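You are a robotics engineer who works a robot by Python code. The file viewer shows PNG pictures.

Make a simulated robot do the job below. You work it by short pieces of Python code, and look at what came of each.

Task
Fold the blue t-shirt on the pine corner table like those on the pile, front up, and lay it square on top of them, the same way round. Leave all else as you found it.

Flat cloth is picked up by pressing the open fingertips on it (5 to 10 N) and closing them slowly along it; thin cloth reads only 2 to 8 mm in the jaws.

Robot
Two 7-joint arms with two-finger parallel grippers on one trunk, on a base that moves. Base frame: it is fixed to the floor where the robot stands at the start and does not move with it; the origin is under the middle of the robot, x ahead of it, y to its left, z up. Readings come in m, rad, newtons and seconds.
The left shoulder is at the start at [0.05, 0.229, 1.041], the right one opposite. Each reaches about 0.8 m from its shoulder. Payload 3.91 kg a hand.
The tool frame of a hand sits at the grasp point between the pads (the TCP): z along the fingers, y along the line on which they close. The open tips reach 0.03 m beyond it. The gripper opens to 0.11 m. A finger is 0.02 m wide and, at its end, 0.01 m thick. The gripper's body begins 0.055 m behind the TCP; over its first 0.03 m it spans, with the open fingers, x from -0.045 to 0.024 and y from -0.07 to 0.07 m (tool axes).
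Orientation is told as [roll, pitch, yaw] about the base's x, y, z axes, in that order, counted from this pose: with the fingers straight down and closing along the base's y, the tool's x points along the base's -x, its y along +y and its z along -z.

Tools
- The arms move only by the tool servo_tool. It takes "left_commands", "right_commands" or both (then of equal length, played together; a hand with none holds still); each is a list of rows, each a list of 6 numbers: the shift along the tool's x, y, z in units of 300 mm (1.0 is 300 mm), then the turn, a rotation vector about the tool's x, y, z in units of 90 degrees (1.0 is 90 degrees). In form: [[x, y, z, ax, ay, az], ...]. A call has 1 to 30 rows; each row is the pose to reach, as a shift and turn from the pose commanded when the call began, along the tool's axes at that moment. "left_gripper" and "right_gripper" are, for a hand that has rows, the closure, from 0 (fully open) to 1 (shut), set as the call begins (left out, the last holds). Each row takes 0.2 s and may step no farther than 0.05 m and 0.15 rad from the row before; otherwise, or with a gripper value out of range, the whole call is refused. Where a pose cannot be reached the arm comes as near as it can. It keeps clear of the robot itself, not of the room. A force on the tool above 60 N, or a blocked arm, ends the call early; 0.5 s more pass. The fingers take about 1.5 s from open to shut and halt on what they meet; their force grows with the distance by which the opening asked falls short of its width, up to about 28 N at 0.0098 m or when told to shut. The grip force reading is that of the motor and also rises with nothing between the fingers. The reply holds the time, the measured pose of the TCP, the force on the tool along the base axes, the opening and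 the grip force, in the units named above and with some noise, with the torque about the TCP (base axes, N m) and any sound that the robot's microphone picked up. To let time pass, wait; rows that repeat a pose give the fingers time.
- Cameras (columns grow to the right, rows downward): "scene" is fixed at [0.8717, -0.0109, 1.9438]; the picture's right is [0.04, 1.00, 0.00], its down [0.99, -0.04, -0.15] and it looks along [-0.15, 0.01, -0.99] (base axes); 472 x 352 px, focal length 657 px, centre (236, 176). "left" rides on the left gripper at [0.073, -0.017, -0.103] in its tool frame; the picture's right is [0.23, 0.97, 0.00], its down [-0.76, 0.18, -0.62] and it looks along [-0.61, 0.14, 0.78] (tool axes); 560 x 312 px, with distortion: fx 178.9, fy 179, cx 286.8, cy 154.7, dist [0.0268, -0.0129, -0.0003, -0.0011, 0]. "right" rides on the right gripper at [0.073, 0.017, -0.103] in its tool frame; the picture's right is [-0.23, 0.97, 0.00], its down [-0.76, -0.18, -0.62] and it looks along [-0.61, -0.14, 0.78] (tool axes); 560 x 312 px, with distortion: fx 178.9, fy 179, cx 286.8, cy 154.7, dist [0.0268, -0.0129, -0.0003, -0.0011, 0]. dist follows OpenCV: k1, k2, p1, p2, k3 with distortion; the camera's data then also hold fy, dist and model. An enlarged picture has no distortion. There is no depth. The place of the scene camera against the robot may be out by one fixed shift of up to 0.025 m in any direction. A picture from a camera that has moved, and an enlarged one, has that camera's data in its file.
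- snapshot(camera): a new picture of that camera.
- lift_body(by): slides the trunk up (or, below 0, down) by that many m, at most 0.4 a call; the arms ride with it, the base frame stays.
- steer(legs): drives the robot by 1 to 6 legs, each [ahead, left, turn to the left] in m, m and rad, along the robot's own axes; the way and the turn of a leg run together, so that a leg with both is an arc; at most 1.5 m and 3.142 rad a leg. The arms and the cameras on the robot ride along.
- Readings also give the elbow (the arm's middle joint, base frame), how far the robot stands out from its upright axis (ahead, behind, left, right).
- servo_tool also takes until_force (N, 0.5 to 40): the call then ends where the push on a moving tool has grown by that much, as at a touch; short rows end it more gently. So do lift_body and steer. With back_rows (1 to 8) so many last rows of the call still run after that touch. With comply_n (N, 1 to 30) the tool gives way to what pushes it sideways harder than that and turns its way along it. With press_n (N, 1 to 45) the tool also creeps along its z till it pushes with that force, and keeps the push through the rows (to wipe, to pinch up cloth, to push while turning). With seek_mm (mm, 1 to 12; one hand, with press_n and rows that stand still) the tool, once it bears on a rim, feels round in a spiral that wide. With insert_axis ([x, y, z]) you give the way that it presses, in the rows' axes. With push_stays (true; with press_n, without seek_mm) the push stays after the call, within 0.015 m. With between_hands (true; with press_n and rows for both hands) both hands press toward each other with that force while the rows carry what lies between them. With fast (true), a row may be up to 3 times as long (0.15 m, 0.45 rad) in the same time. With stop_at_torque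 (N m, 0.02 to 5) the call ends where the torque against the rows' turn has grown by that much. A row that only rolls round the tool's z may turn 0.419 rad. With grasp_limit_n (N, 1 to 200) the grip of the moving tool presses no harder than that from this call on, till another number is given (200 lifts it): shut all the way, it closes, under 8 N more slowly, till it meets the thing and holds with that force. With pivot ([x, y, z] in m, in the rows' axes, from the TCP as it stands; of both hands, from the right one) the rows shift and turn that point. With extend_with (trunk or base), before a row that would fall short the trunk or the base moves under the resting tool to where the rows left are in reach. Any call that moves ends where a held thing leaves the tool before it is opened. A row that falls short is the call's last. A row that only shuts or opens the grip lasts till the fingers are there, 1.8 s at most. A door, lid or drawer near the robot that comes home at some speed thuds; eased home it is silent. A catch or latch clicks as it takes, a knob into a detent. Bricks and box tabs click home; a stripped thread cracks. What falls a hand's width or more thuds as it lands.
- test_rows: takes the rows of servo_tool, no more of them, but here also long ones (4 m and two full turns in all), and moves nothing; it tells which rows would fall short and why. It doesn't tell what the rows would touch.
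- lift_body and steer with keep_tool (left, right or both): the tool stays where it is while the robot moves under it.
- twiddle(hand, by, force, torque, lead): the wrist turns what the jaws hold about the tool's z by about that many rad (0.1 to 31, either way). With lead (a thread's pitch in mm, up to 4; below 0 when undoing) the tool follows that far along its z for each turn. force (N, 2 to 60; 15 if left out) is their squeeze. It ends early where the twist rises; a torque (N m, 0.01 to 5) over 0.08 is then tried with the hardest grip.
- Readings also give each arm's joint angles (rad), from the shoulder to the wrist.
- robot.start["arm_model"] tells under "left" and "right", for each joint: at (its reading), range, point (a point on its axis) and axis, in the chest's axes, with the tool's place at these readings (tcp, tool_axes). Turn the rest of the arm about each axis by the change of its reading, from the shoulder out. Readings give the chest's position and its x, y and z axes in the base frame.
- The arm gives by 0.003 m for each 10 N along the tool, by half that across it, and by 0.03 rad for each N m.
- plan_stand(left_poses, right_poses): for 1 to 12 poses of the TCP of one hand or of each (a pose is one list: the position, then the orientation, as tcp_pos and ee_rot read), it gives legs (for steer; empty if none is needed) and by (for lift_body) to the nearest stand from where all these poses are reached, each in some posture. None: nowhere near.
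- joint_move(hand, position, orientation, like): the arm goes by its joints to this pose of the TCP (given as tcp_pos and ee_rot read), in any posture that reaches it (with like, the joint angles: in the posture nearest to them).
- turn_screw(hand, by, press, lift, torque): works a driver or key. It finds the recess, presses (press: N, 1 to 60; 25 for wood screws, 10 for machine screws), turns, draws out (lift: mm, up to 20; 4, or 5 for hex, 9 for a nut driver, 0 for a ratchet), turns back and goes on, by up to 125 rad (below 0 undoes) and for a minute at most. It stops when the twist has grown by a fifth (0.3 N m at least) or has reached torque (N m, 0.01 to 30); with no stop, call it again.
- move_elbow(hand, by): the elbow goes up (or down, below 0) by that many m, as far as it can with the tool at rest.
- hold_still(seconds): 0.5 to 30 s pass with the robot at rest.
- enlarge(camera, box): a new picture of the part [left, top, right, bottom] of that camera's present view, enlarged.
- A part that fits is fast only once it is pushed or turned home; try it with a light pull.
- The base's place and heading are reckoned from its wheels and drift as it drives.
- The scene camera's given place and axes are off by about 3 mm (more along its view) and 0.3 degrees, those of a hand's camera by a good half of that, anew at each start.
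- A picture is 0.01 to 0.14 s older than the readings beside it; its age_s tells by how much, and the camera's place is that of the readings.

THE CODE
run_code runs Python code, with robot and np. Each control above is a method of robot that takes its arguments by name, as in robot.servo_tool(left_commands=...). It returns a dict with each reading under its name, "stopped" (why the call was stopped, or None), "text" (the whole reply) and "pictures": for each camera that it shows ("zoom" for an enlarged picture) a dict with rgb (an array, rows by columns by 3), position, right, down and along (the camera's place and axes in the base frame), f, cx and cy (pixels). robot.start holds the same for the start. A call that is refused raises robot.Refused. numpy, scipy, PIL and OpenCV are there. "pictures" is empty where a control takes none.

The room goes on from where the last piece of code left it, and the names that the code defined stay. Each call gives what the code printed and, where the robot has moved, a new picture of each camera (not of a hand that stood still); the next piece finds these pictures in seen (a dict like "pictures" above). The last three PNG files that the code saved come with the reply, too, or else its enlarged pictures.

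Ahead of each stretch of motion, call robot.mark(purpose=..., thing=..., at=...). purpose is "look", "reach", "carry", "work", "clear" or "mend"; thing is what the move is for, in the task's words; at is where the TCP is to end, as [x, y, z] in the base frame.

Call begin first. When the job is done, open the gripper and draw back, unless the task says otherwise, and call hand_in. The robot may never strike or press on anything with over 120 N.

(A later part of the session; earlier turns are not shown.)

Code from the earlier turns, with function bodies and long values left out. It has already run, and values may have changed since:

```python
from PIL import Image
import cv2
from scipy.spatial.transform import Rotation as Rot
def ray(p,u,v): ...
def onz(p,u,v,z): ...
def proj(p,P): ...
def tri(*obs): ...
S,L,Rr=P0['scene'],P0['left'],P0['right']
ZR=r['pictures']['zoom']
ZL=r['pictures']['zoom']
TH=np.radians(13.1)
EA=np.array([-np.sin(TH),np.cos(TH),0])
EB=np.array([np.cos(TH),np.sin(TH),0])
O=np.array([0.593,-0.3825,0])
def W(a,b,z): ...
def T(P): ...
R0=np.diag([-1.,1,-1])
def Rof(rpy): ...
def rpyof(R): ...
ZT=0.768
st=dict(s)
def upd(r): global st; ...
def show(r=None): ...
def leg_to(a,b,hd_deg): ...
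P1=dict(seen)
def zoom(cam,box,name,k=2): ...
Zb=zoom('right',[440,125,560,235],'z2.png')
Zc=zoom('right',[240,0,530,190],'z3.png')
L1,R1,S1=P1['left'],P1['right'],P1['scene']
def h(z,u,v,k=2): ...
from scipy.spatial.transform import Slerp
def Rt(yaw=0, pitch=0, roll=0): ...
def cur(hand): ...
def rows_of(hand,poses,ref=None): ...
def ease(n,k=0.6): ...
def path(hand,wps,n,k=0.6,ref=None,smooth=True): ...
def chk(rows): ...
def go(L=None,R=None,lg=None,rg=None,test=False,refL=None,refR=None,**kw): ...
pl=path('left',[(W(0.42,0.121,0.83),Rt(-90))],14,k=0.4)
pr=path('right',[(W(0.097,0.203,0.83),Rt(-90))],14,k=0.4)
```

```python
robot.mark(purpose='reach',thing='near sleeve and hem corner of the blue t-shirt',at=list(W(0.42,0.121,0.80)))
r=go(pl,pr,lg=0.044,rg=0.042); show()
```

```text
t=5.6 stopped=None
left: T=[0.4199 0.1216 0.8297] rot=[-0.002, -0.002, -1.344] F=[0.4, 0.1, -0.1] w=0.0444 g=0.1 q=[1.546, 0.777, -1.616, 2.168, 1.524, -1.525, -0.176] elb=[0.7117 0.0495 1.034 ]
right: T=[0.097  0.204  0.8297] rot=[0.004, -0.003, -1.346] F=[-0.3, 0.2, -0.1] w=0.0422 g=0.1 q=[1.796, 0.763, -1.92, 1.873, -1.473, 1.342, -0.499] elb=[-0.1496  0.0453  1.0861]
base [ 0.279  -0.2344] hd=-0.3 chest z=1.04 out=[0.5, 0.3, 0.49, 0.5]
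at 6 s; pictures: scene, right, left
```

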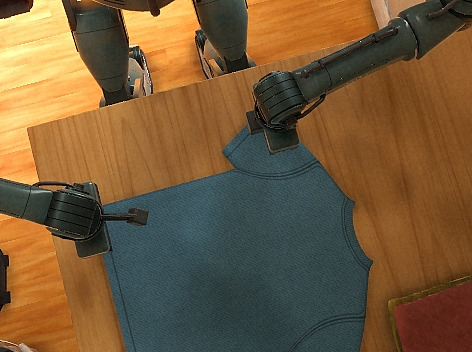

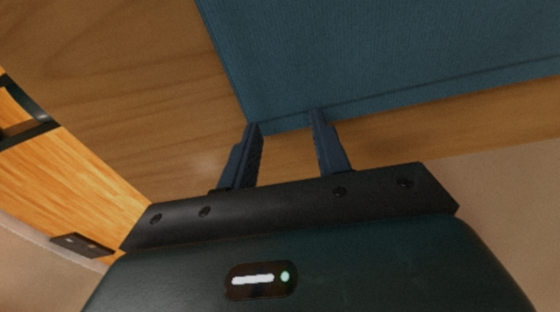

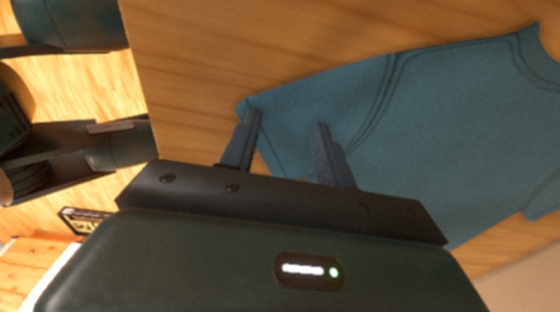

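```python
from PIL import ImageDraw
def overlay(p,name,hand=None,z=None,k=2,extra=[],gain=1.0,w=None,pose=None):
    a=np.clip(p['rgb'].astype(float)*gain,0,255).astype(np.uint8)
    im=Image.fromarray(a).resize((a.shape[1]*k,a.shape[0]*k),Image.LANCZOS); d=ImageDraw.Draw(im)
    def line(P,c):
        uv,zc=proj(p,np.array(P)); d.line([tuple((q+0.5)*k-0.5) for q in uv],fill=c,width=1)
    if hand:
        pos,R=pose or cur(hand); w=w or st[hand+'_grip_width']
        for sg in(-1,1):
            C=np.array([pos+R@np.array([x,sg*y,0.03]) for x,y in[(-.01,w/2),(.01,w/2),(.01,w/2+.01),(-.01,w/2+.01),(-.01,w/2)]])
            line(C,'yellow'); C[:,2]=z or ZT; line(C,'red')
    for P in extra: line(P,'lime')
    im.save(name)
def topview(p,name,z=None,a=(-0.02,0.96),b=(-0.1,0.72),res=0.001,gain=1.0,grid=0.05):
    z=z or ZT
    A,B=np.meshgrid(np.arange(a[0],a[1],res),np.arange(b[0],b[1],res))
    P=O+A[...,None]*EA+B[...,None]*EB+np.array([0,0,z])
    uv,zc=proj(p,P.reshape(-1,3)); 
    D=(P.reshape(-1,3)-p['position']); bad=(zc<0.35*np.linalg.norm(D,axis=1)); uv[bad]=-10
    uv=uv.reshape(*A.shape,2).astype(np.float32)
    img=cv2.remap(np.clip(p['rgb']*gain,0,255).astype(np.uint8),uv[...,0],uv[...,1],cv2.INTER_CUBIC)
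    im=Image.fromarray(img); d=ImageDraw.Draw(im,'RGBA')
    for x in np.arange(np.ceil(a[0]/grid)*grid,a[1],grid):
        d.line([((x-a[0])/res,0),((x-a[0])/res,img.shape[0])],fill=(255,255,255,60)); d.text(((x-a[0])/res+2,2),f'{x:.2f}',fill='white')
    for y in np.arange(np.ceil(b[0]/grid)*grid,b[1],grid):
        d.line([(0,(y-b[0])/res),(img.shape[1],(y-b[0])/res)],fill=(255,255,255,60)); d.text((2,(y-b[0])/res+2),f'{y:.2f}',fill='white')
    if name: im.save(name)
    return im
P2=dict(seen)
zr=robot.enlarge(camera='right',box=[200,70,380,170])['pictures']['zoom']; overlay(zr,'z1.png','right',gain=1.5)
zl=robot.enlarge(camera='left',box=[200,60,400,180])['pictures']['zoom']; overlay(zl,'z2.png','left',gain=1.2)
overlay(seen['left'],'z3.png','left')
```

```text
at 6 s; pictures: z1.png, z2.png, z3.png
```

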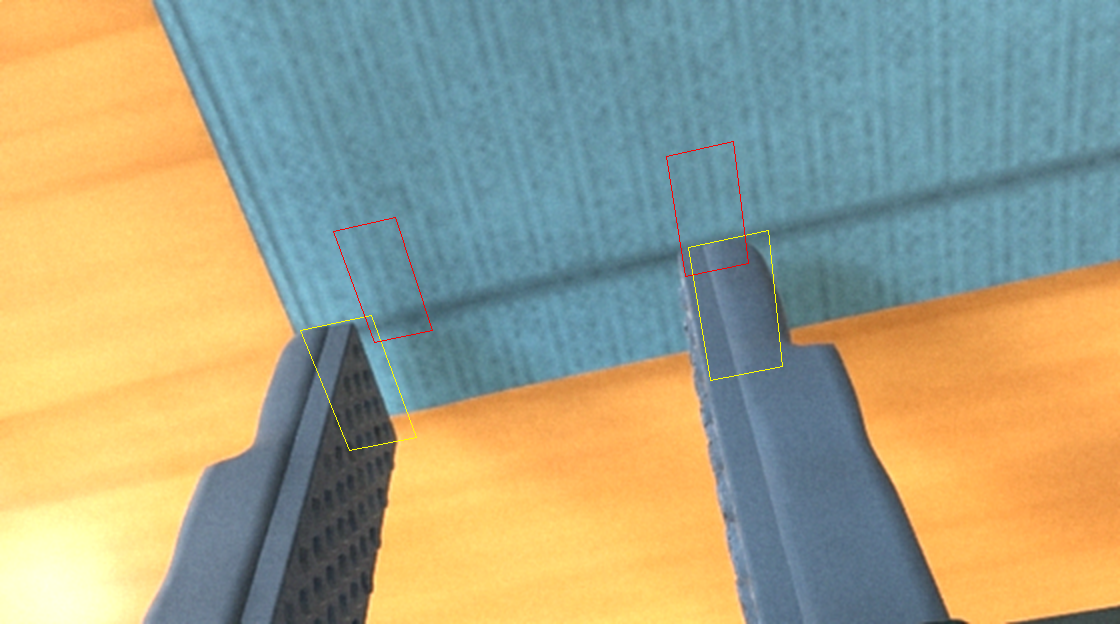

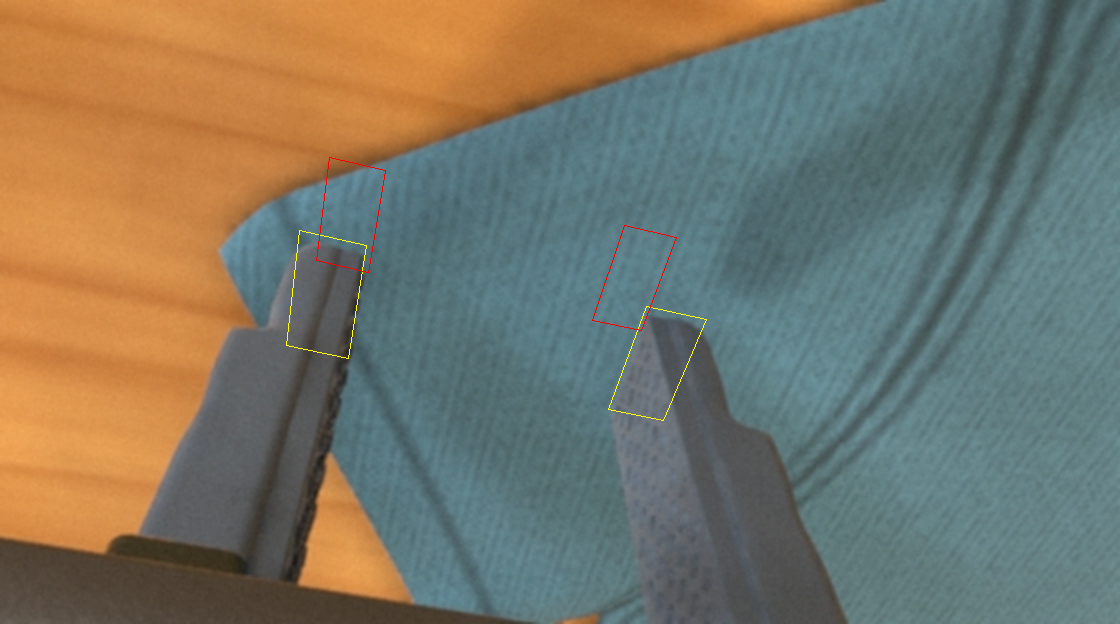

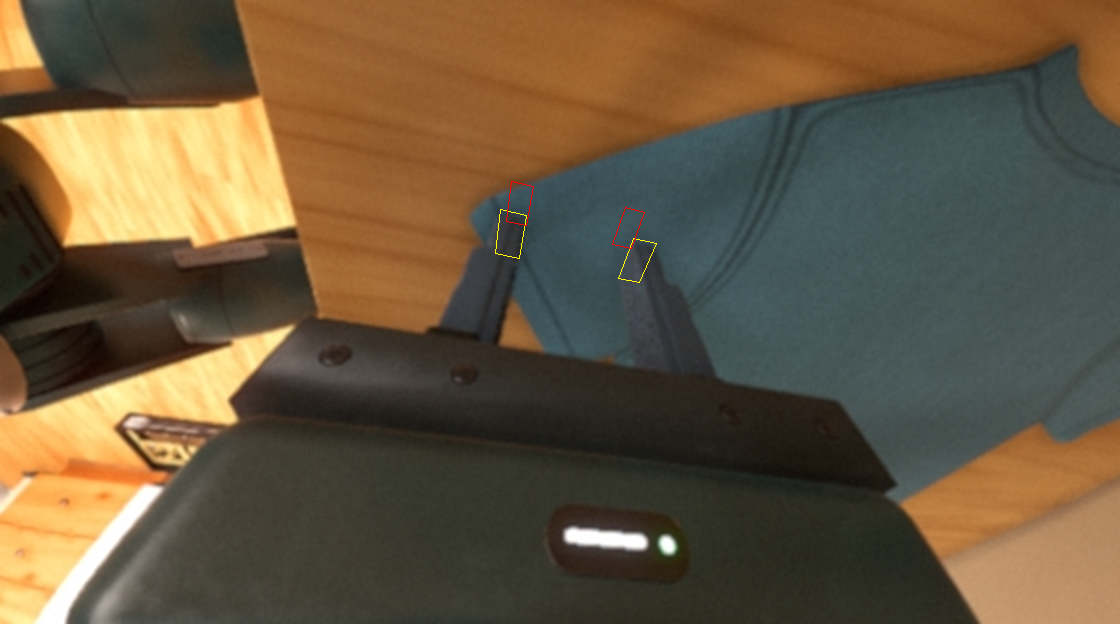

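```python
pl=path('left',[(W(0.416,0.121,0.808),Rt(-90)),(W(0.416,0.121,0.790),Rt(-90))],8,k=0)
pr=path('right',[(W(0.095,0.198,0.808),Rt(-90)),(W(0.095,0.198,0.790),Rt(-90))],8,k=0)
r=go(pl,pr,until_force=3); show()
Z=[[0.]*6]
r=upd(robot.servo_tool(left_commands=Z*3,right_commands=Z*3,press_n=7)); show(); print(r['text'][:400])
```

```text
t=7.1 stopped=stopped in row 5 (right hand): the force on the tool changed by as much as was asked; the commanded pose now lies on the row's line, as far along as the tool got
left: T=[0.4166 0.1211 0.8139] rot=[-0.002, -0.004, -1.34] F=[0.2, 0.1, -0.2] w=0.0444 g=0.0 q=[1.513, 0.763, -1.635, 2.159, 1.48, -1.504, -0.166] elb=[0.7091 0.0521 1.025 ]
right: T=[0.0951 0.1987 0.8157] rot=[-0.004, 0.0, -1.335] F=[0.5, 0.3, 1.2] w=0.0422 g=0.3 q=[1.768, 0.771, -1.93, 1.887, -1.499, 1.321, -0.501] elb=[-0.1516  0.045   1.0789]
base [ 0.279  -0.2344] hd=-0.3 chest z=1.0399 out=[0.49, 0.3, 0.49, 0.5]
t=8.0 stopped=None
left: T=[0.4164 0.1208 0.8106] rot=[0.0, 0.003, -1.34] F=[-0.5, 0.9, 9.7] w=0.0444 g=0.0 q=[1.506, 0.757, -1.642, 2.155, 1.466, -1.504, -0.162] elb=[0.7079 0.0529 1.0228]
right: T=[0.0954 0.1979 0.815 ] rot=[0.002, 0.0, -1.335] F=[1.5, 0.2, 5.5] w=0.0422 g=0.0 q=[1.766, 0.773, -1.932, 1.892, -1.506, 1.316, -0.496] elb=[-0.1523  0.0435  1.0792]
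base [ 0.279  -0.2344] hd=-0.3 chest z=1.0401 out=[0.49, 0.3, 0.49, 0.5]
time: 8.0
left_tcp_pos: [0.6163, 0.0504, 0.8106]
left_ee_rot: [0.0, 0.003, -1.34]
left_contact_force: [-0.5, 0.9, 9.7]
left_mean force: [0.12, 0.17, 3.57]
left_moment: [-0.05, 0.19, 0.0]
left_grip_width: 0.0444
left_grasp_force: 0.0
left_joint angles: [1.506, 0.757, -1.642, 2.155, 1.466, -1.504, -0.162]
left_elbow: [0.4841, 0.319, 1.0228]
right_tcp_pos: [0.7641, -0.2447, 0.815]
right_ee_rot: [0.00
at 8 s; pictures: scene, right, left
```

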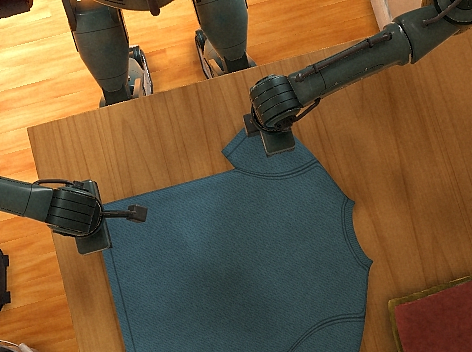

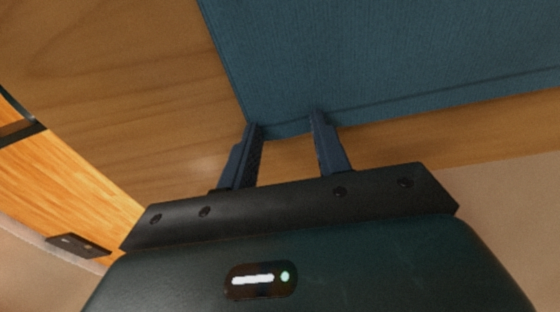

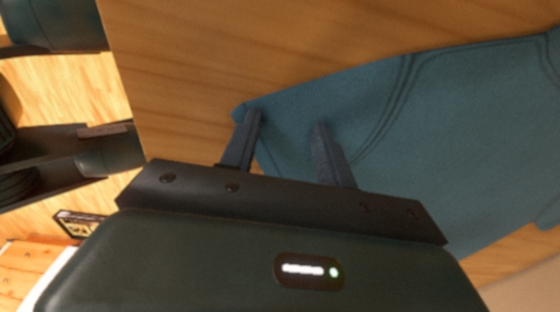

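```python
ZT=0.780
robot.mark(purpose='work',thing='pinch near sleeve and hem corner of the blue t-shirt',at=st['left_tcp_pos'])
def pinch(hands=('left','right'),ws=(0.033,0.022,0.012,0.0),n=7,rows=1):
    for w in ws:
        a={}
        for h_ in hands: a[h_+'_commands']=Z*(rows if w>0 else 3); a[h_+'_gripper']=1-w/0.11
        r=upd(robot.servo_tool(press_n=n,**a))
        print(w,r['time'],r['stopped'],[(r[h_+'_grip_width'],r[h_+'_grasp_force'],r[h_+'_contact_force'],r[h_+'_tcp_pos'][2]) for h_ in hands])
pinch()
zr=zoom('right',[200,70,380,170],'z1.png'); zl=zoom('left',[200,60,400,180],'z2.png')
```

```text
0.033 8.8 None [(0.0318, 1.3, [-0.5, 0.7, 7.7], 0.8107), (0.0322, 0.4, [1.3, 0.6, 5.8], 0.815)]
0.022 9.7 None [(0.0222, 0.8, [-0.3, 0.0, 7.5], 0.8107), (0.02, 0.1, [0.0, 0.9, 5.8], 0.815)]
0.012 10.3 None [(0.01, 1.3, [-0.1, -1.3, 6.4], 0.8107), (0.0126, 1.9, [0.1, -0.9, 8.0], 0.8149)]
0.0 16.0 None [(0.0041, 11.1, [0.2, 0.3, 6.5], 0.8108), (0.0044, 7.2, [-0.3, -1.3, 6.6], 0.815)]
at 16 s; pictures: scene, right, left, z1.png, z2.png
```

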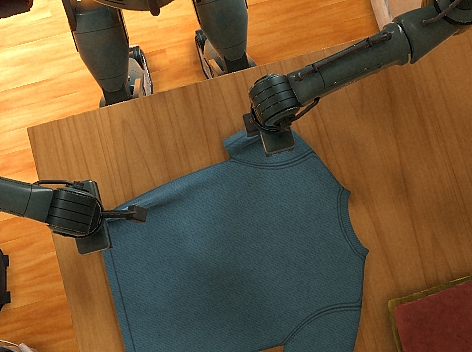

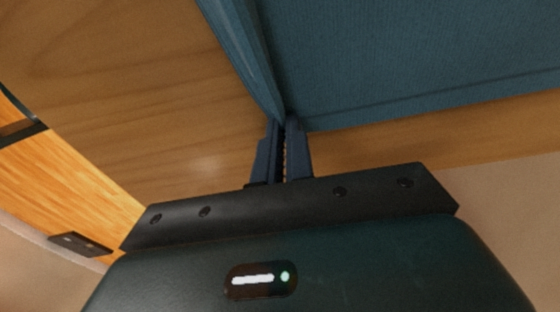

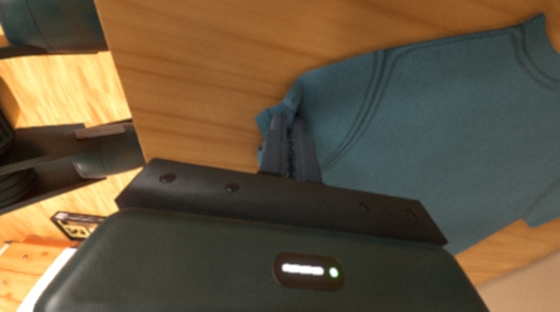

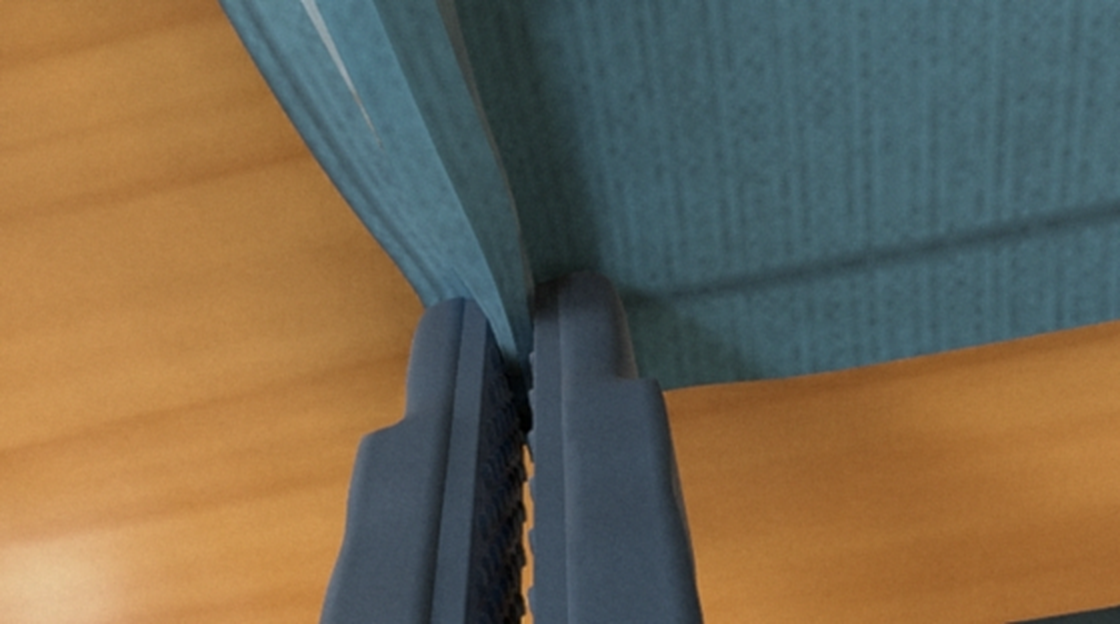

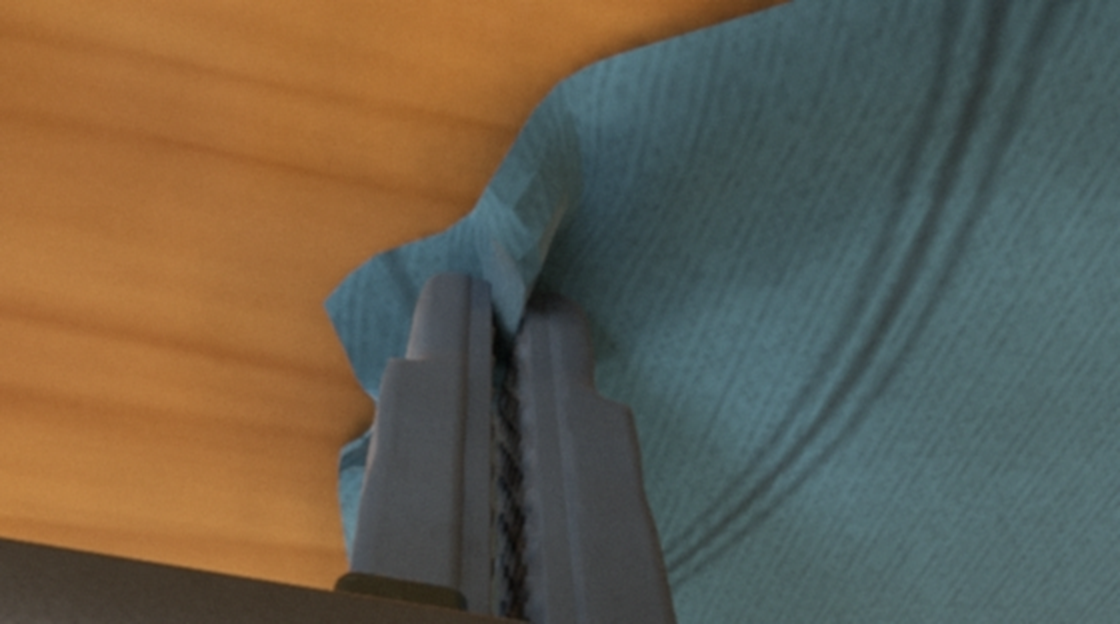

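```python
for zt in (0.776,0.783):
    print('R1',zt,[T(onz(*h(Zc,u,v),zt))[:2] for u,v in [(124,290),(618,162),(600,85),(930,140),(934,298),(856,452)]])
    print('S ',zt,[T(onz(S,u/3-.33,v/3-.33,zt))[:2] for u,v in [(276,626),(704,507),(666,455),(955,480),(1066,604),(1120,783),(790,326),(381,1056)]])
    print('L1',zt,[T(onz(L1,u,v,zt))[:2] for u,v in [(52,173),(294,52),(305,121),(288,169),(62,219)]])
    print('L2 cufft,sh,n1,farpit,farcuffb',zt,[T(onz(*h(P2['left'],u,v),zt))[:2] for u,v in [(470,213),(790,105),(1075,44),(1040,424),(1058,441)]])
    print('R2 corner',[T(onz(P2['right'],u,v,zt))[:2] for u,v in [(195,0),(247,122),(270,133),(559,76)]])
print('n1',[T(x) for x in [tri(h(P2['left'],1075,44),(L1,305,121))[0],tri(h(P2['left'],1075,44),(S,355,201))[0]]])
topview(seen['scene'],'z1.png')
```

```text
R1 0.776 [array([0.0799, 0.171 ]), array([0.3456, 0.1662]), array([0.3315, 0.1308]), array([0.4946, 0.1905]), array([0.5367, 0.2795]), array([0.5387, 0.3884])]
S  0.776 [array([0.0808, 0.1769]), array([0.3452, 0.1753]), array([0.3316, 0.1387]), array([0.4951, 0.1995]), array([0.5377, 0.289 ]), array([0.5375, 0.3987]), array([0.4252, 0.0817]), array([0.0809, 0.4349])]
L1 0.776 [array([0.0791, 0.4991]), array([0.4882, 0.1923]), array([0.5286, 0.2806]), array([0.5255, 0.3867]), array([0.016 , 0.6751])]
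L2 cufft,sh,n1,farpit,farcuffb 0.776 [array([0.414 , 0.0733]), array([0.4856, 0.1904]), array([0.5281, 0.2793]), array([0.3426, 0.4964]), array([0.3276, 0.5357])]
R2 corner [array([0.1889, 0.1634]), array([0.0972, 0.1637]), array([0.0801, 0.1819]), array([0.0777, 0.4368])]
R1 0.783 [array([0.0817, 0.1691]), array([0.3418, 0.1644]), array([0.3281, 0.1298]), array([0.4878, 0.1882]), array([0.529 , 0.2754]), array([0.5309, 0.382 ])]
S  0.783 [array([0.0821, 0.178 ]), array([0.345 , 0.1764]), array([0.3314, 0.14  ]), array([0.4939, 0.2005]), array([0.5362, 0.2894]), array([0.5361, 0.3984]), array([0.4245, 0.0834]), array([0.0822, 0.4344])]
L1 0.783 [array([0.0898, 0.4898]), array([0.4877, 0.1914]), array([0.527 , 0.2772]), array([0.524 , 0.3804]), array([0.0284, 0.661 ])]
L2 cufft,sh,n1,farpit,farcuffb 0.783 [array([0.4175, 0.0747]), array([0.4859, 0.1865]), array([0.5264, 0.2715]), array([0.3493, 0.4789]), array([0.3349, 0.5164])]
R2 corner [array([0.1881, 0.166 ]), array([0.1005, 0.1662]), array([0.0841, 0.1836]), array([0.0819, 0.4271])]
n1 [array([0.5288, 0.2815, 0.7741]), array([0.5346, 0.2887, 0.7683])]
at 16 s; pictures: z1.png
```

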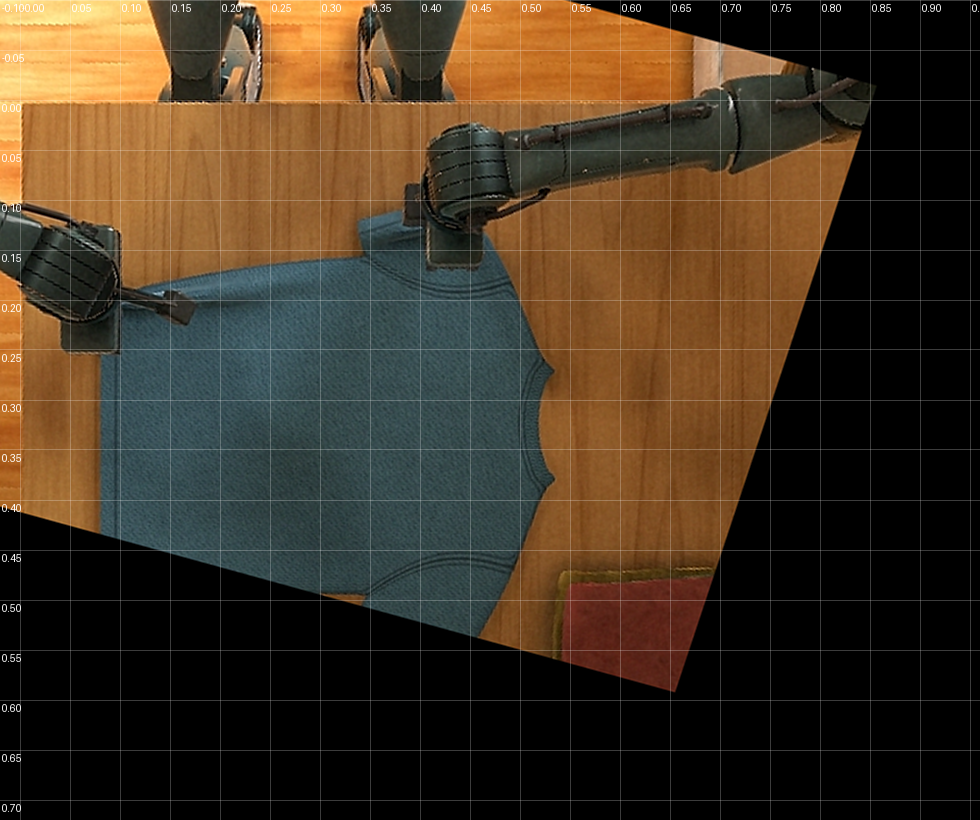

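```python
ZT=0.775; ZL_,ZR_=0.811,0.815
robot.mark(purpose='work',thing='draw the blue t-shirt nearer',at=list(W(0.416,0.041,0.817)))
pl=path('left',[(W(0.416,0.113,ZL_+0.005),Rt(-90)),(W(0.416,0.041,ZL_+0.007),Rt(-90))],8)
pr=path('right',[(W(0.095,0.190,ZR_+0.005),Rt(-90)),(W(0.095,0.118,ZR_+0.007),Rt(-90))],8)
r=go(pl,pr); show()
topview(robot.snapshot(camera='scene')['pictures']['scene'],'z1.png',gain=1.2);
```

```text
t=18.1 stopped=None
left: T=[0.4167 0.0401 0.8145] rot=[0.0, 0.0, -1.342] F=[0.4, -0.1, -0.3] w=0.0037 g=10.5 q=[1.484, 0.798, -1.639, 2.44, 1.433, -1.532, 0.08] elb=[0.7172 0.0448 1.019 ]
right: T=[0.0943 0.1184 0.8187] rot=[-0.004, 0.0, -1.344] F=[-0.3, -0.1, -0.1] w=0.0041 g=6.9 q=[1.787, 0.899, -1.93, 2.208, -1.571, 1.34, -0.286] elb=[-0.1799  0.0165  1.078 ]
base [ 0.279  -0.2344] hd=-0.3 chest z=1.0401 out=[0.41, 0.3, 0.5, 0.53]
at 18 s; pictures: scene, right, left, z1.png
```

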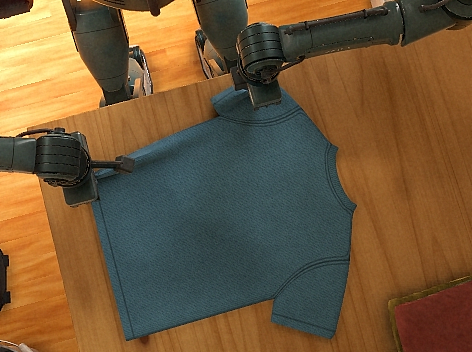

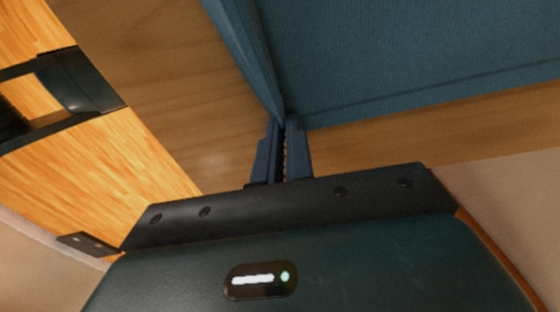

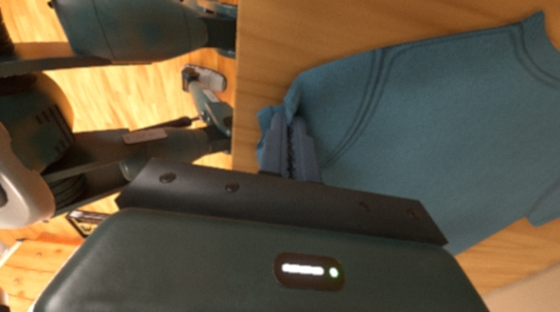

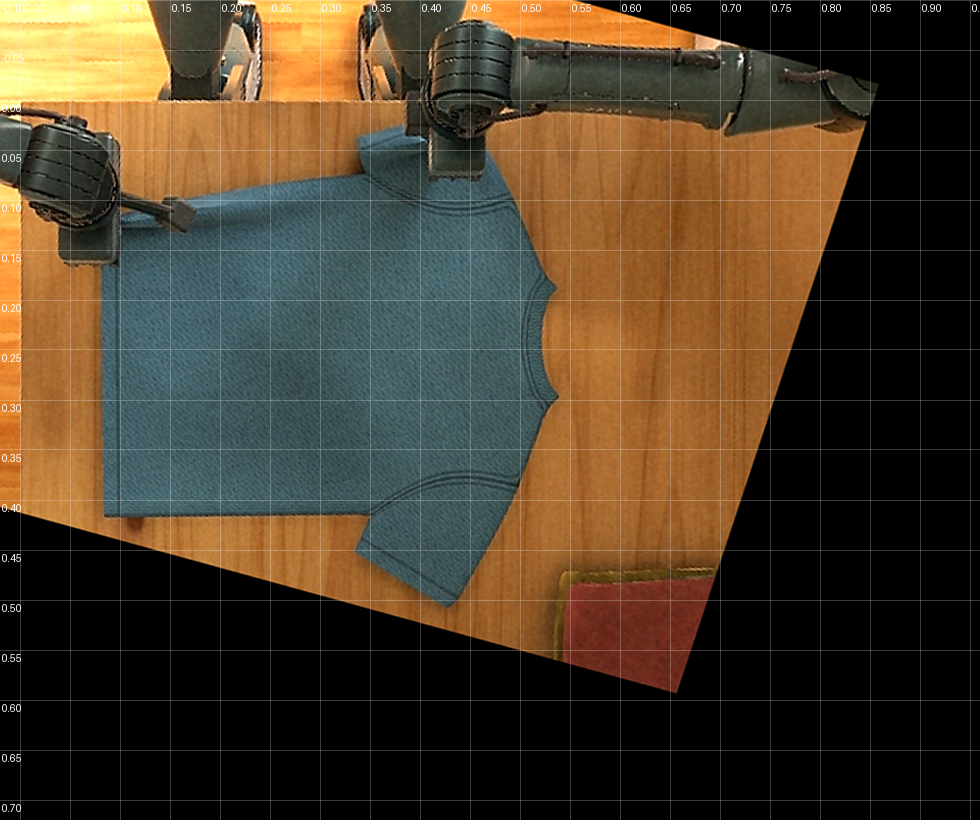

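```python
zoom('scene',[110,310,170,352],'z2.png')
def tip(a,b,z,R): return (W(a,b,z)-0.03*R[:,2],R)
def arc(a0,a1,b0,b1,z0,z1,hgt,yaw,p0,p1,n,k=0.7):
    out=[]
    for t in ease(n,k):
        th=np.pi*t; c=0.5-0.5*np.cos(th)
        out.append(tip(a0+(a1-a0)*c,b0+(b1-b0)*c,z0+(z1-z0)*c+hgt*np.sin(th),Rt(yaw,p0+(p1-p0)*t**1.3)))
    return out
pl=arc(0.416,0.416,0.041,0.238,ZL_-0.026,ZL_-0.03+0.022,0.080,-90,0,-35,18)
pr=arc(0.095,0.095,0.118,0.172,ZR_-0.026,ZR_-0.03+0.018,0.025,-90,0,-35,18)
go(pl,pr,test=True)
robot.mark(purpose='work',thing='fold the near side of the blue t-shirt',at=list(pl[-1][0]))
r=go(pl,pr); show()
topview(robot.snapshot(camera='scene')['pictures']['scene'],'z1.png',gain=1.2,a=(-0.05,0.7),b=(-0.05,0.55),res=0.0007);
```

```text
[(0.0255, 0.052), (0.0082, 0.052)]
every row is in reach
t=22.2 stopped=None
left: T=[0.4158 0.2561 0.8258] rot=[-0.616, -0.005, -1.339] F=[-0.5, 0.1, 0.2] w=0.0037 g=10.5 q=[1.494, 0.295, -1.644, 0.934, 1.953, -1.936, -0.874] elb=[0.5804 0.1153 1.0171]
right: T=[0.0952 0.1885 0.8278] rot=[-0.609, 0.003, -1.344] F=[-0.8, -0.5, -0.3] w=0.0041 g=6.7 q=[1.656, 0.576, -1.894, 1.414, -1.016, 1.74, -0.782] elb=[-0.1019  0.0821  1.0589]
base [ 0.279  -0.2344] hd=-0.3 chest z=1.0418 out=[0.66, 0.3, 0.36, 0.45]
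at 22 s; pictures: scene, right, left, z2.png, z1.png
```

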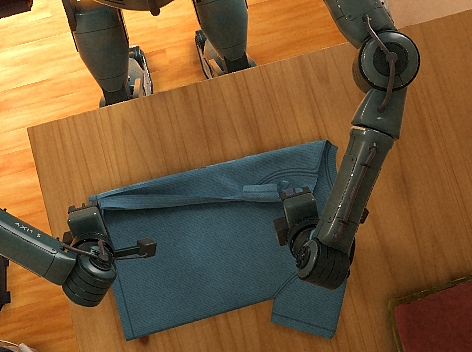

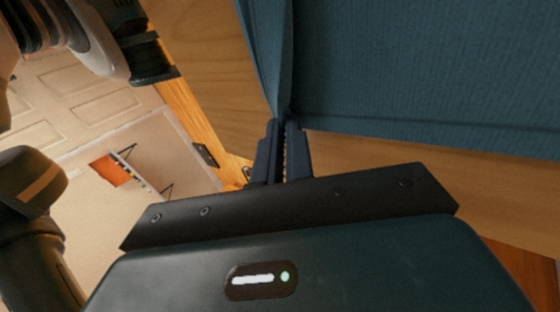

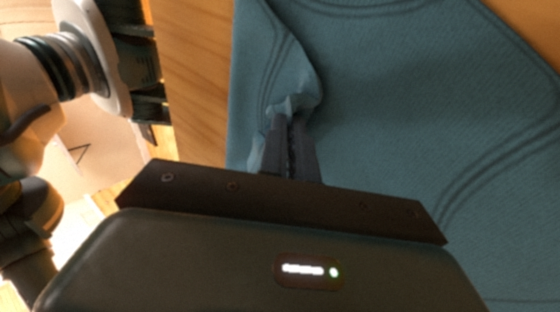

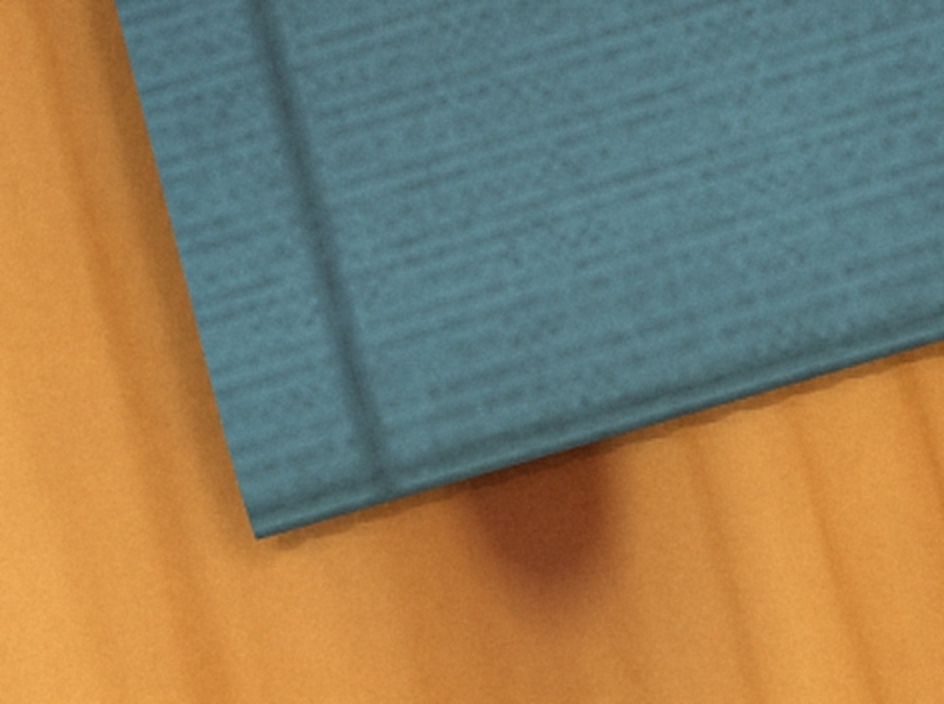

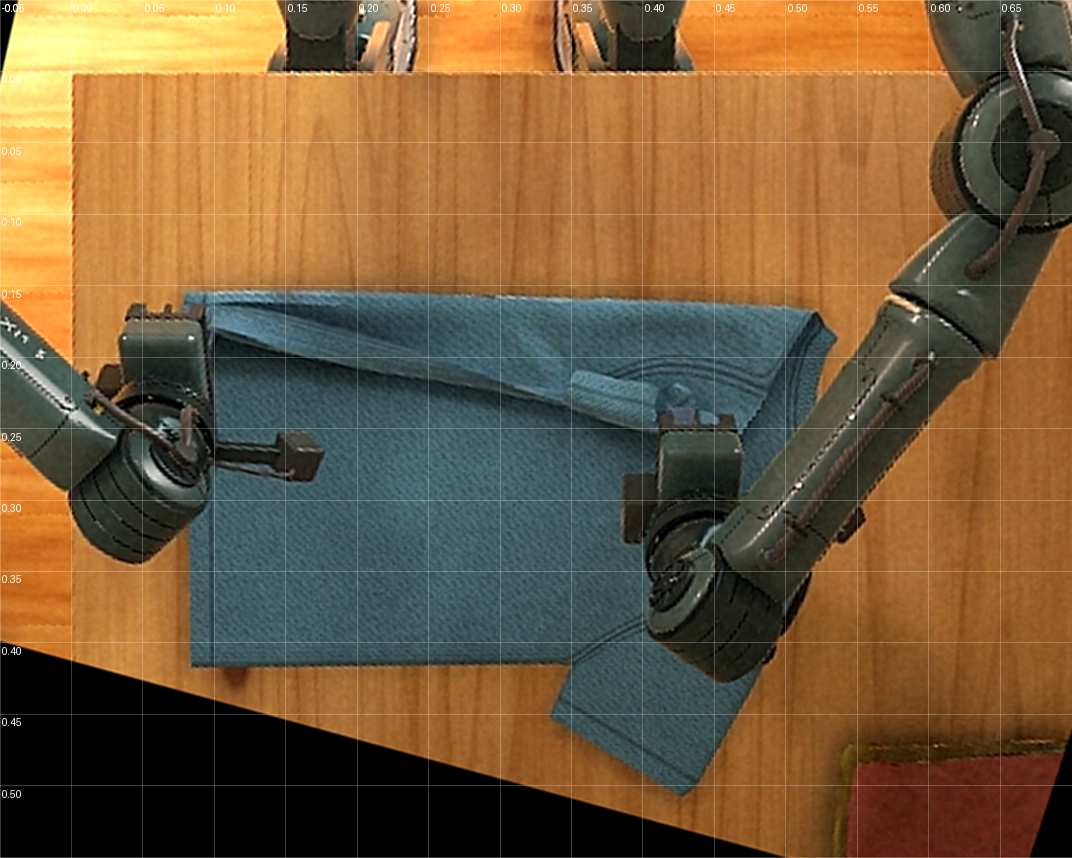

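```python
pl=path('left',[tip(0.416,0.222,ZL_-0.03+0.018,Rt(-90,-35))],3)
r=go(pl,None); 
robot.mark(purpose='clear',thing='near side of the blue t-shirt',at=list(W(0.416,0.30,0.88)))
r=go([cur('left')],[cur('right')],lg=0.03,rg=0.03); show()
zoom('right',[180,0,400,170],'z2.png'); zoom('left',[180,0,400,180],'z3.png')
pl=path('left',[tip(0.416,0.262,ZL_-0.03+0.035,Rt(-90,-33)),tip(0.416,0.30,ZL_-0.03+0.08,Rt(-90,-15))],6)
pr=path('right',[tip(0.095,0.212,ZR_-0.03+0.032,Rt(-90,-33)),tip(0.095,0.26,ZR_-0.03+0.07,Rt(-90,-15))],6)
r=go(pl,pr,lg=0.042,rg=0.042); show()
topview(robot.snapshot(camera='scene')['pictures']['scene'],'z1.png',gain=1.2,a=(-0.05,0.7),b=(-0.05,0.55),res=0.0007);
```

```text
t=24.1 stopped=None
left: T=[0.4163 0.2388 0.8236] rot=[-0.611, 0.002, -1.344] F=[-0.3, 0.3, 0.1] w=0.0296 g=0.1 q=[1.531, 0.349, -1.721, 1.068, 2.023, -1.871, -0.822] elb=[0.5967 0.1122 1.027 ]
right: T=[0.095  0.1885 0.8278] rot=[-0.607, 0.004, -1.346] F=[-0.5, -1.1, -0.1] w=0.0303 g=0.1 q=[1.658, 0.576, -1.894, 1.415, -1.018, 1.738, -0.78] elb=[-0.1019  0.0821  1.0589]
base [ 0.279  -0.2344] hd=-0.3 chest z=1.0417 out=[0.64, 0.3, 0.38, 0.45]
t=25.9 stopped=None
left: T=[0.4164 0.3078 0.8905] rot=[-0.262, 0.004, -1.34] F=[-0.1, 0.2, 0.0] w=0.0418 g=0.0 q=[1.702, 0.328, -1.712, 1.021, 1.894, -1.756, -0.871] elb=[0.5906 0.1116 1.0771]
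right: T=[0.0955 0.268  0.8837] rot=[-0.261, 0.0, -1.34] F=[-0.1, -0.5, -0.2] w=0.0422 g=0.0 q=[1.784, 0.539, -1.836, 1.318, -1.178, 1.662, -0.833] elb=[-0.0919  0.0834  1.094 ]
base [ 0.279  -0.2344] hd=-0.3 chest z=1.0404 out=[0.65, 0.3, 0.38, 0.44]
at 26 s; pictures: scene, right, left, z2.png, z3.png, z1.png
```

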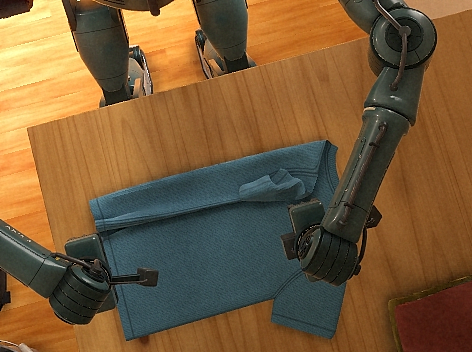

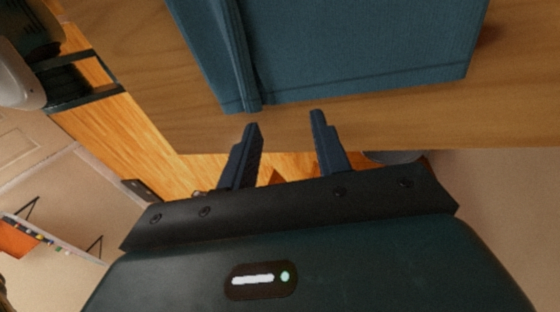

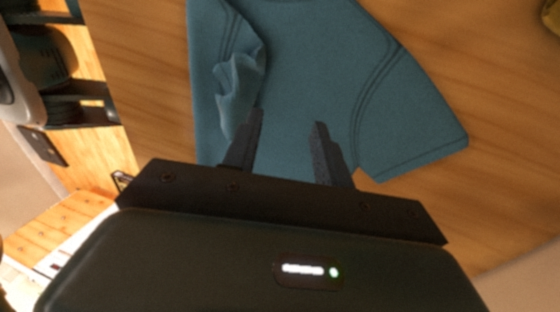

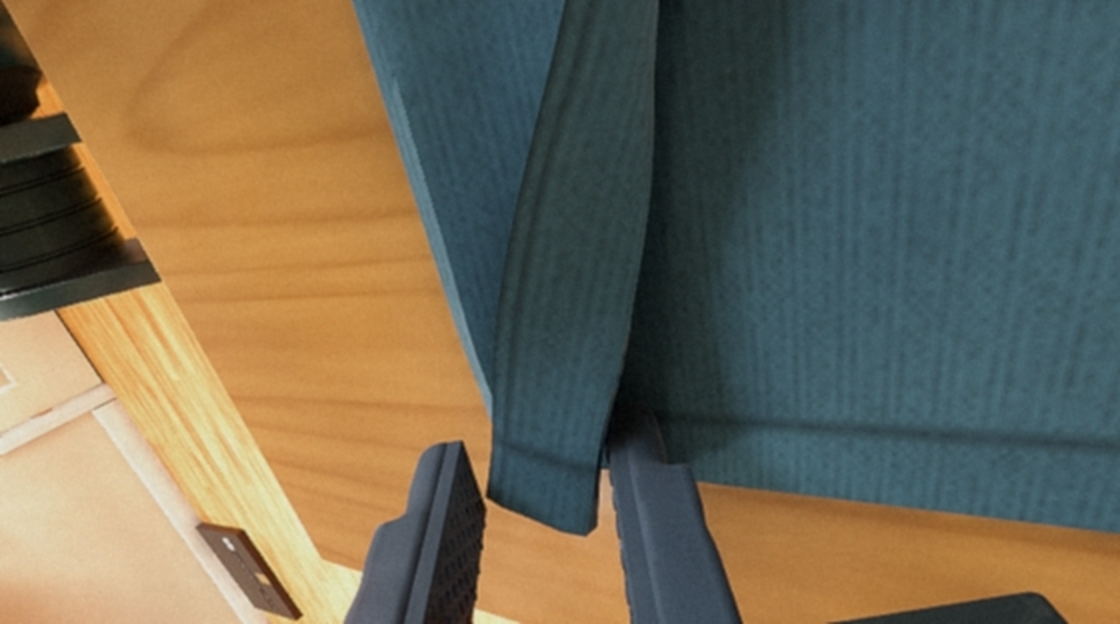

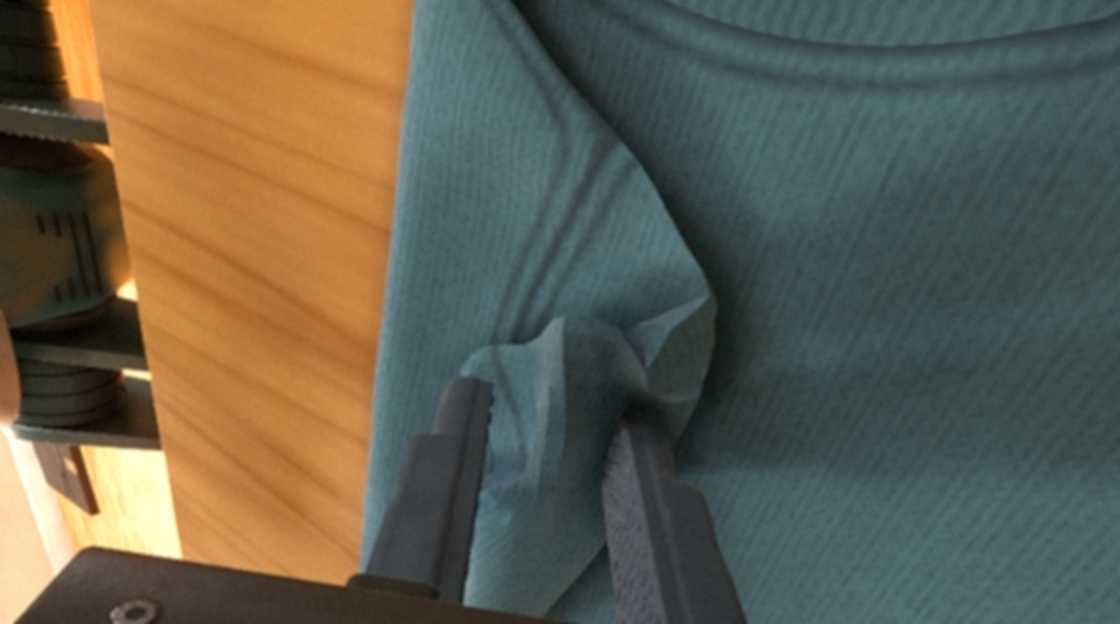

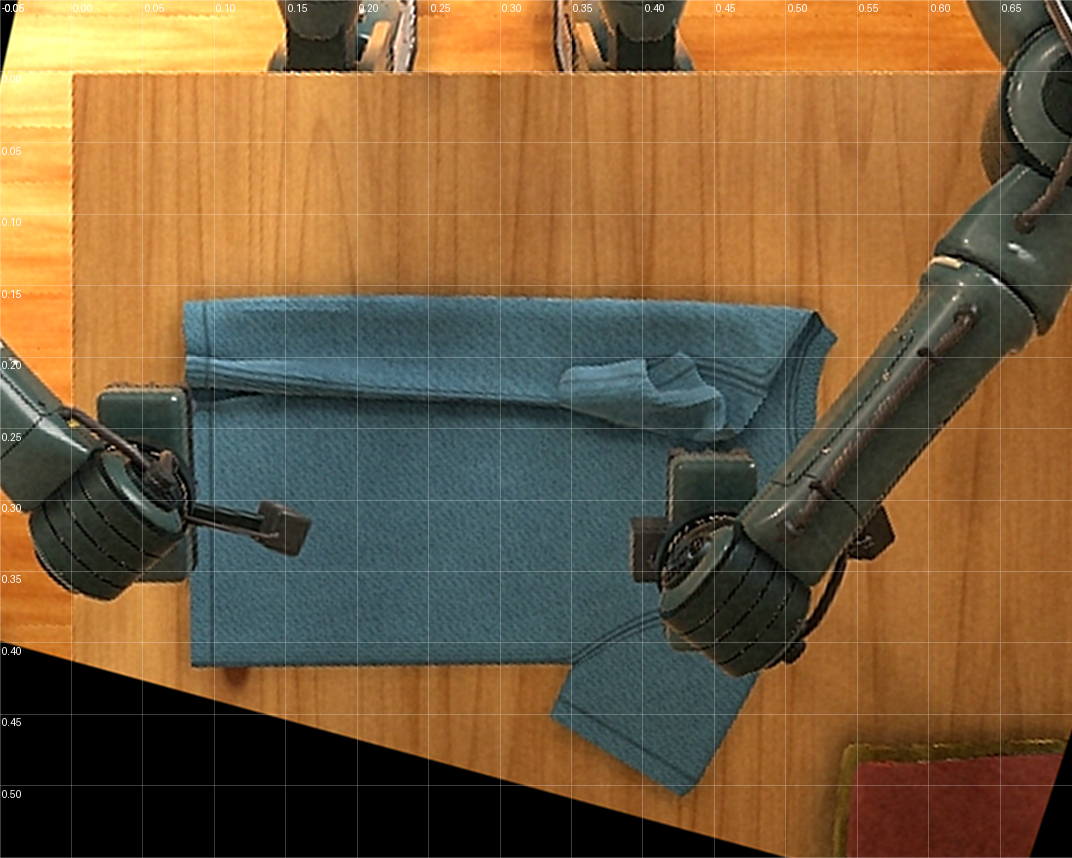

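```python
Zs=zoom('scene',[225,135,335,217],'z1.png'); Zl=zoom('left',[160,0,340,170],'z2.png'); Zr=zoom('right',[160,30,330,130],'z3.png')
```

```text
at 26 s; pictures: z1.png, z2.png, z3.png
```

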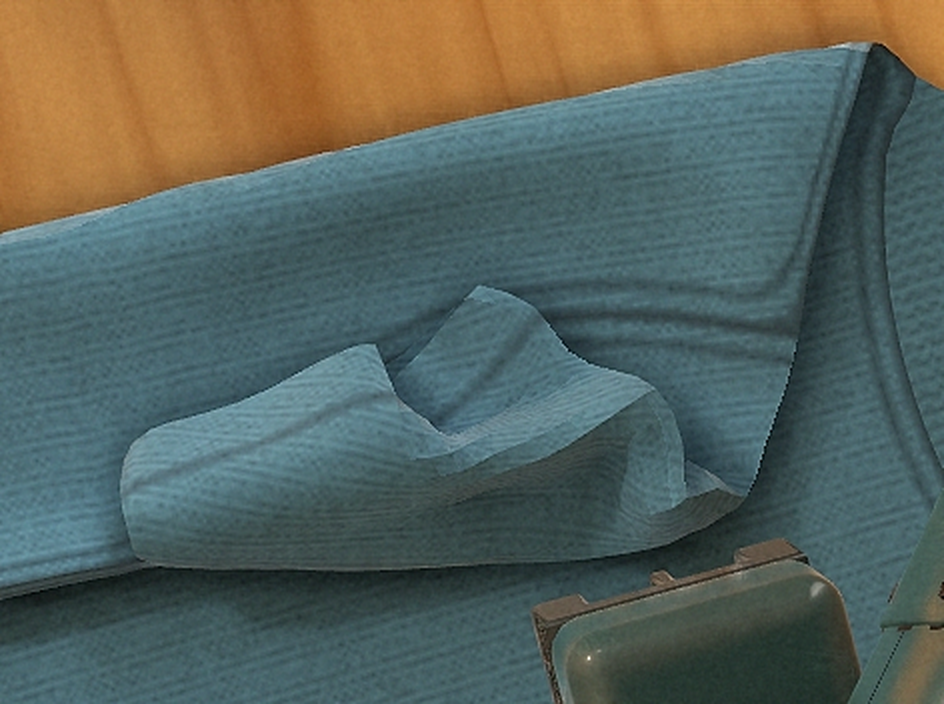

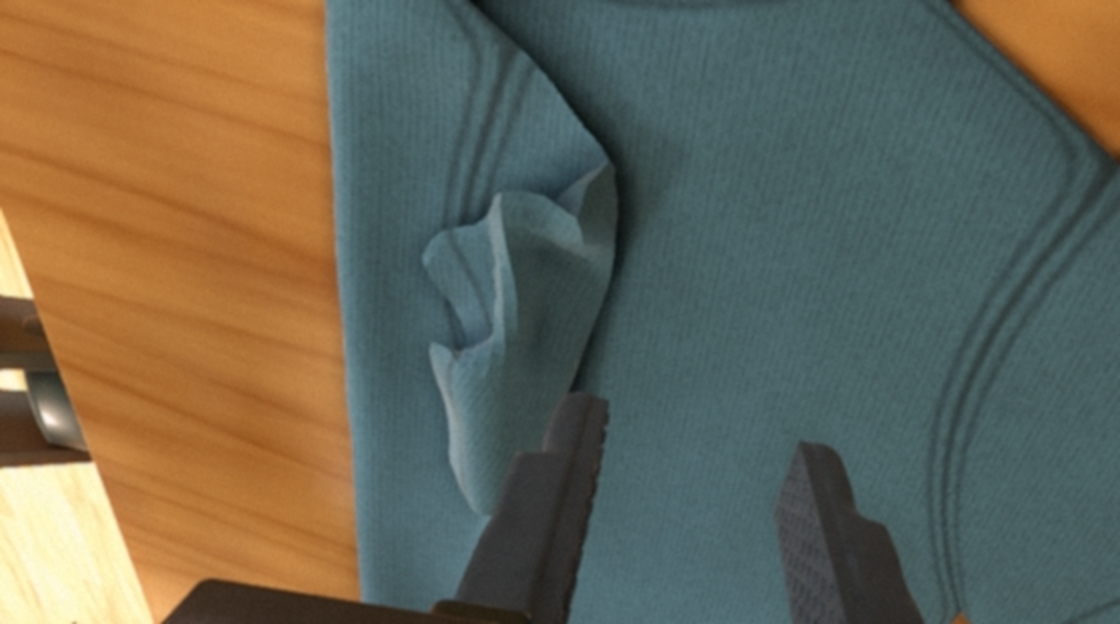

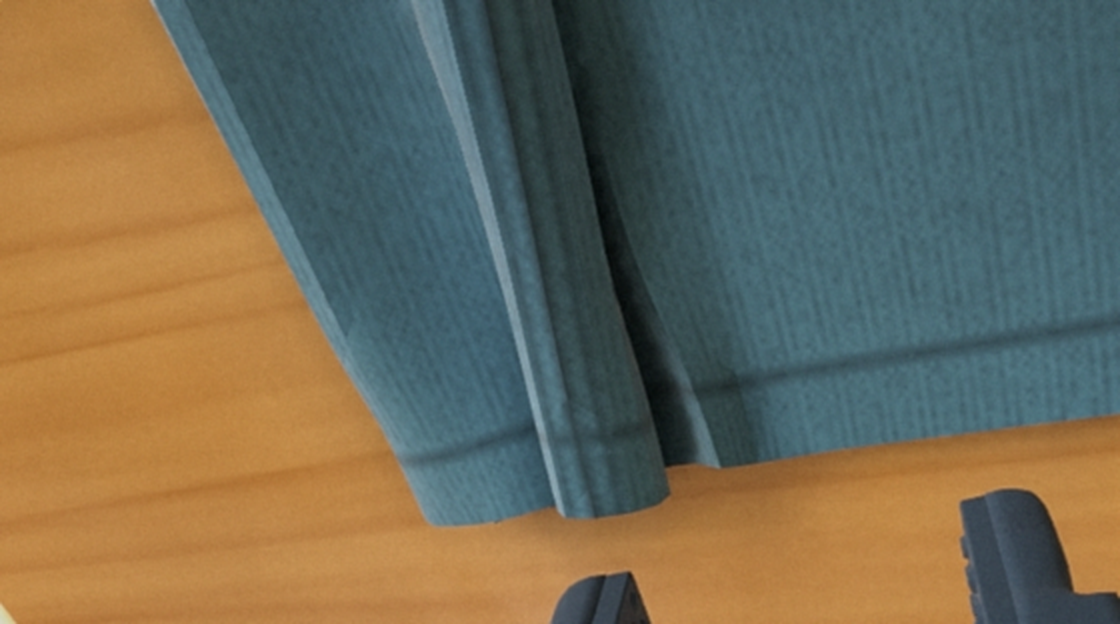

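```python
def fixS(p):
    q=dict(p); q['position']=np.array(p['position'])-0.005*EA-0.009*EB; return q
Zs_=fixS(Zs)
for n,(a,b) in dict(cufftip=((480,286),(423,260)),cuffmid=((374,346),(431,345)),ridge=((650,385),(498,195)),foldtop=((746,495),(609,162)),cuffb=((128,470),(480,510)),valley=((445,435),(490,338)),seam=((795,335),(527,62))).items():
    X,e=tri(h(Zs_,*a),h(Zl,*b)); print(n,T(X),e)
Sx=fixS(zoom('scene',[80,185,140,245],'z1.png'))
```

```text
cufftip [0.4173 0.1923 0.7992] [0.0018, 0.0018]
cuffmid [0.3931 0.1988 0.805 ] [0.0011, 0.0011]
ridge [0.4443 0.222  0.8097] [0.0012, 0.0012]
foldtop [0.4583 0.248  0.7996] [0.0013, 0.0013]
cuffb [0.3363 0.2141 0.8049] [0.0053, 0.0053]
valley [0.4022 0.2201 0.8061] [0.0007, 0.0007]
seam [0.476  0.2193 0.7944] [0.0035, 0.0035]
at 26 s; pictures: z1.png
```

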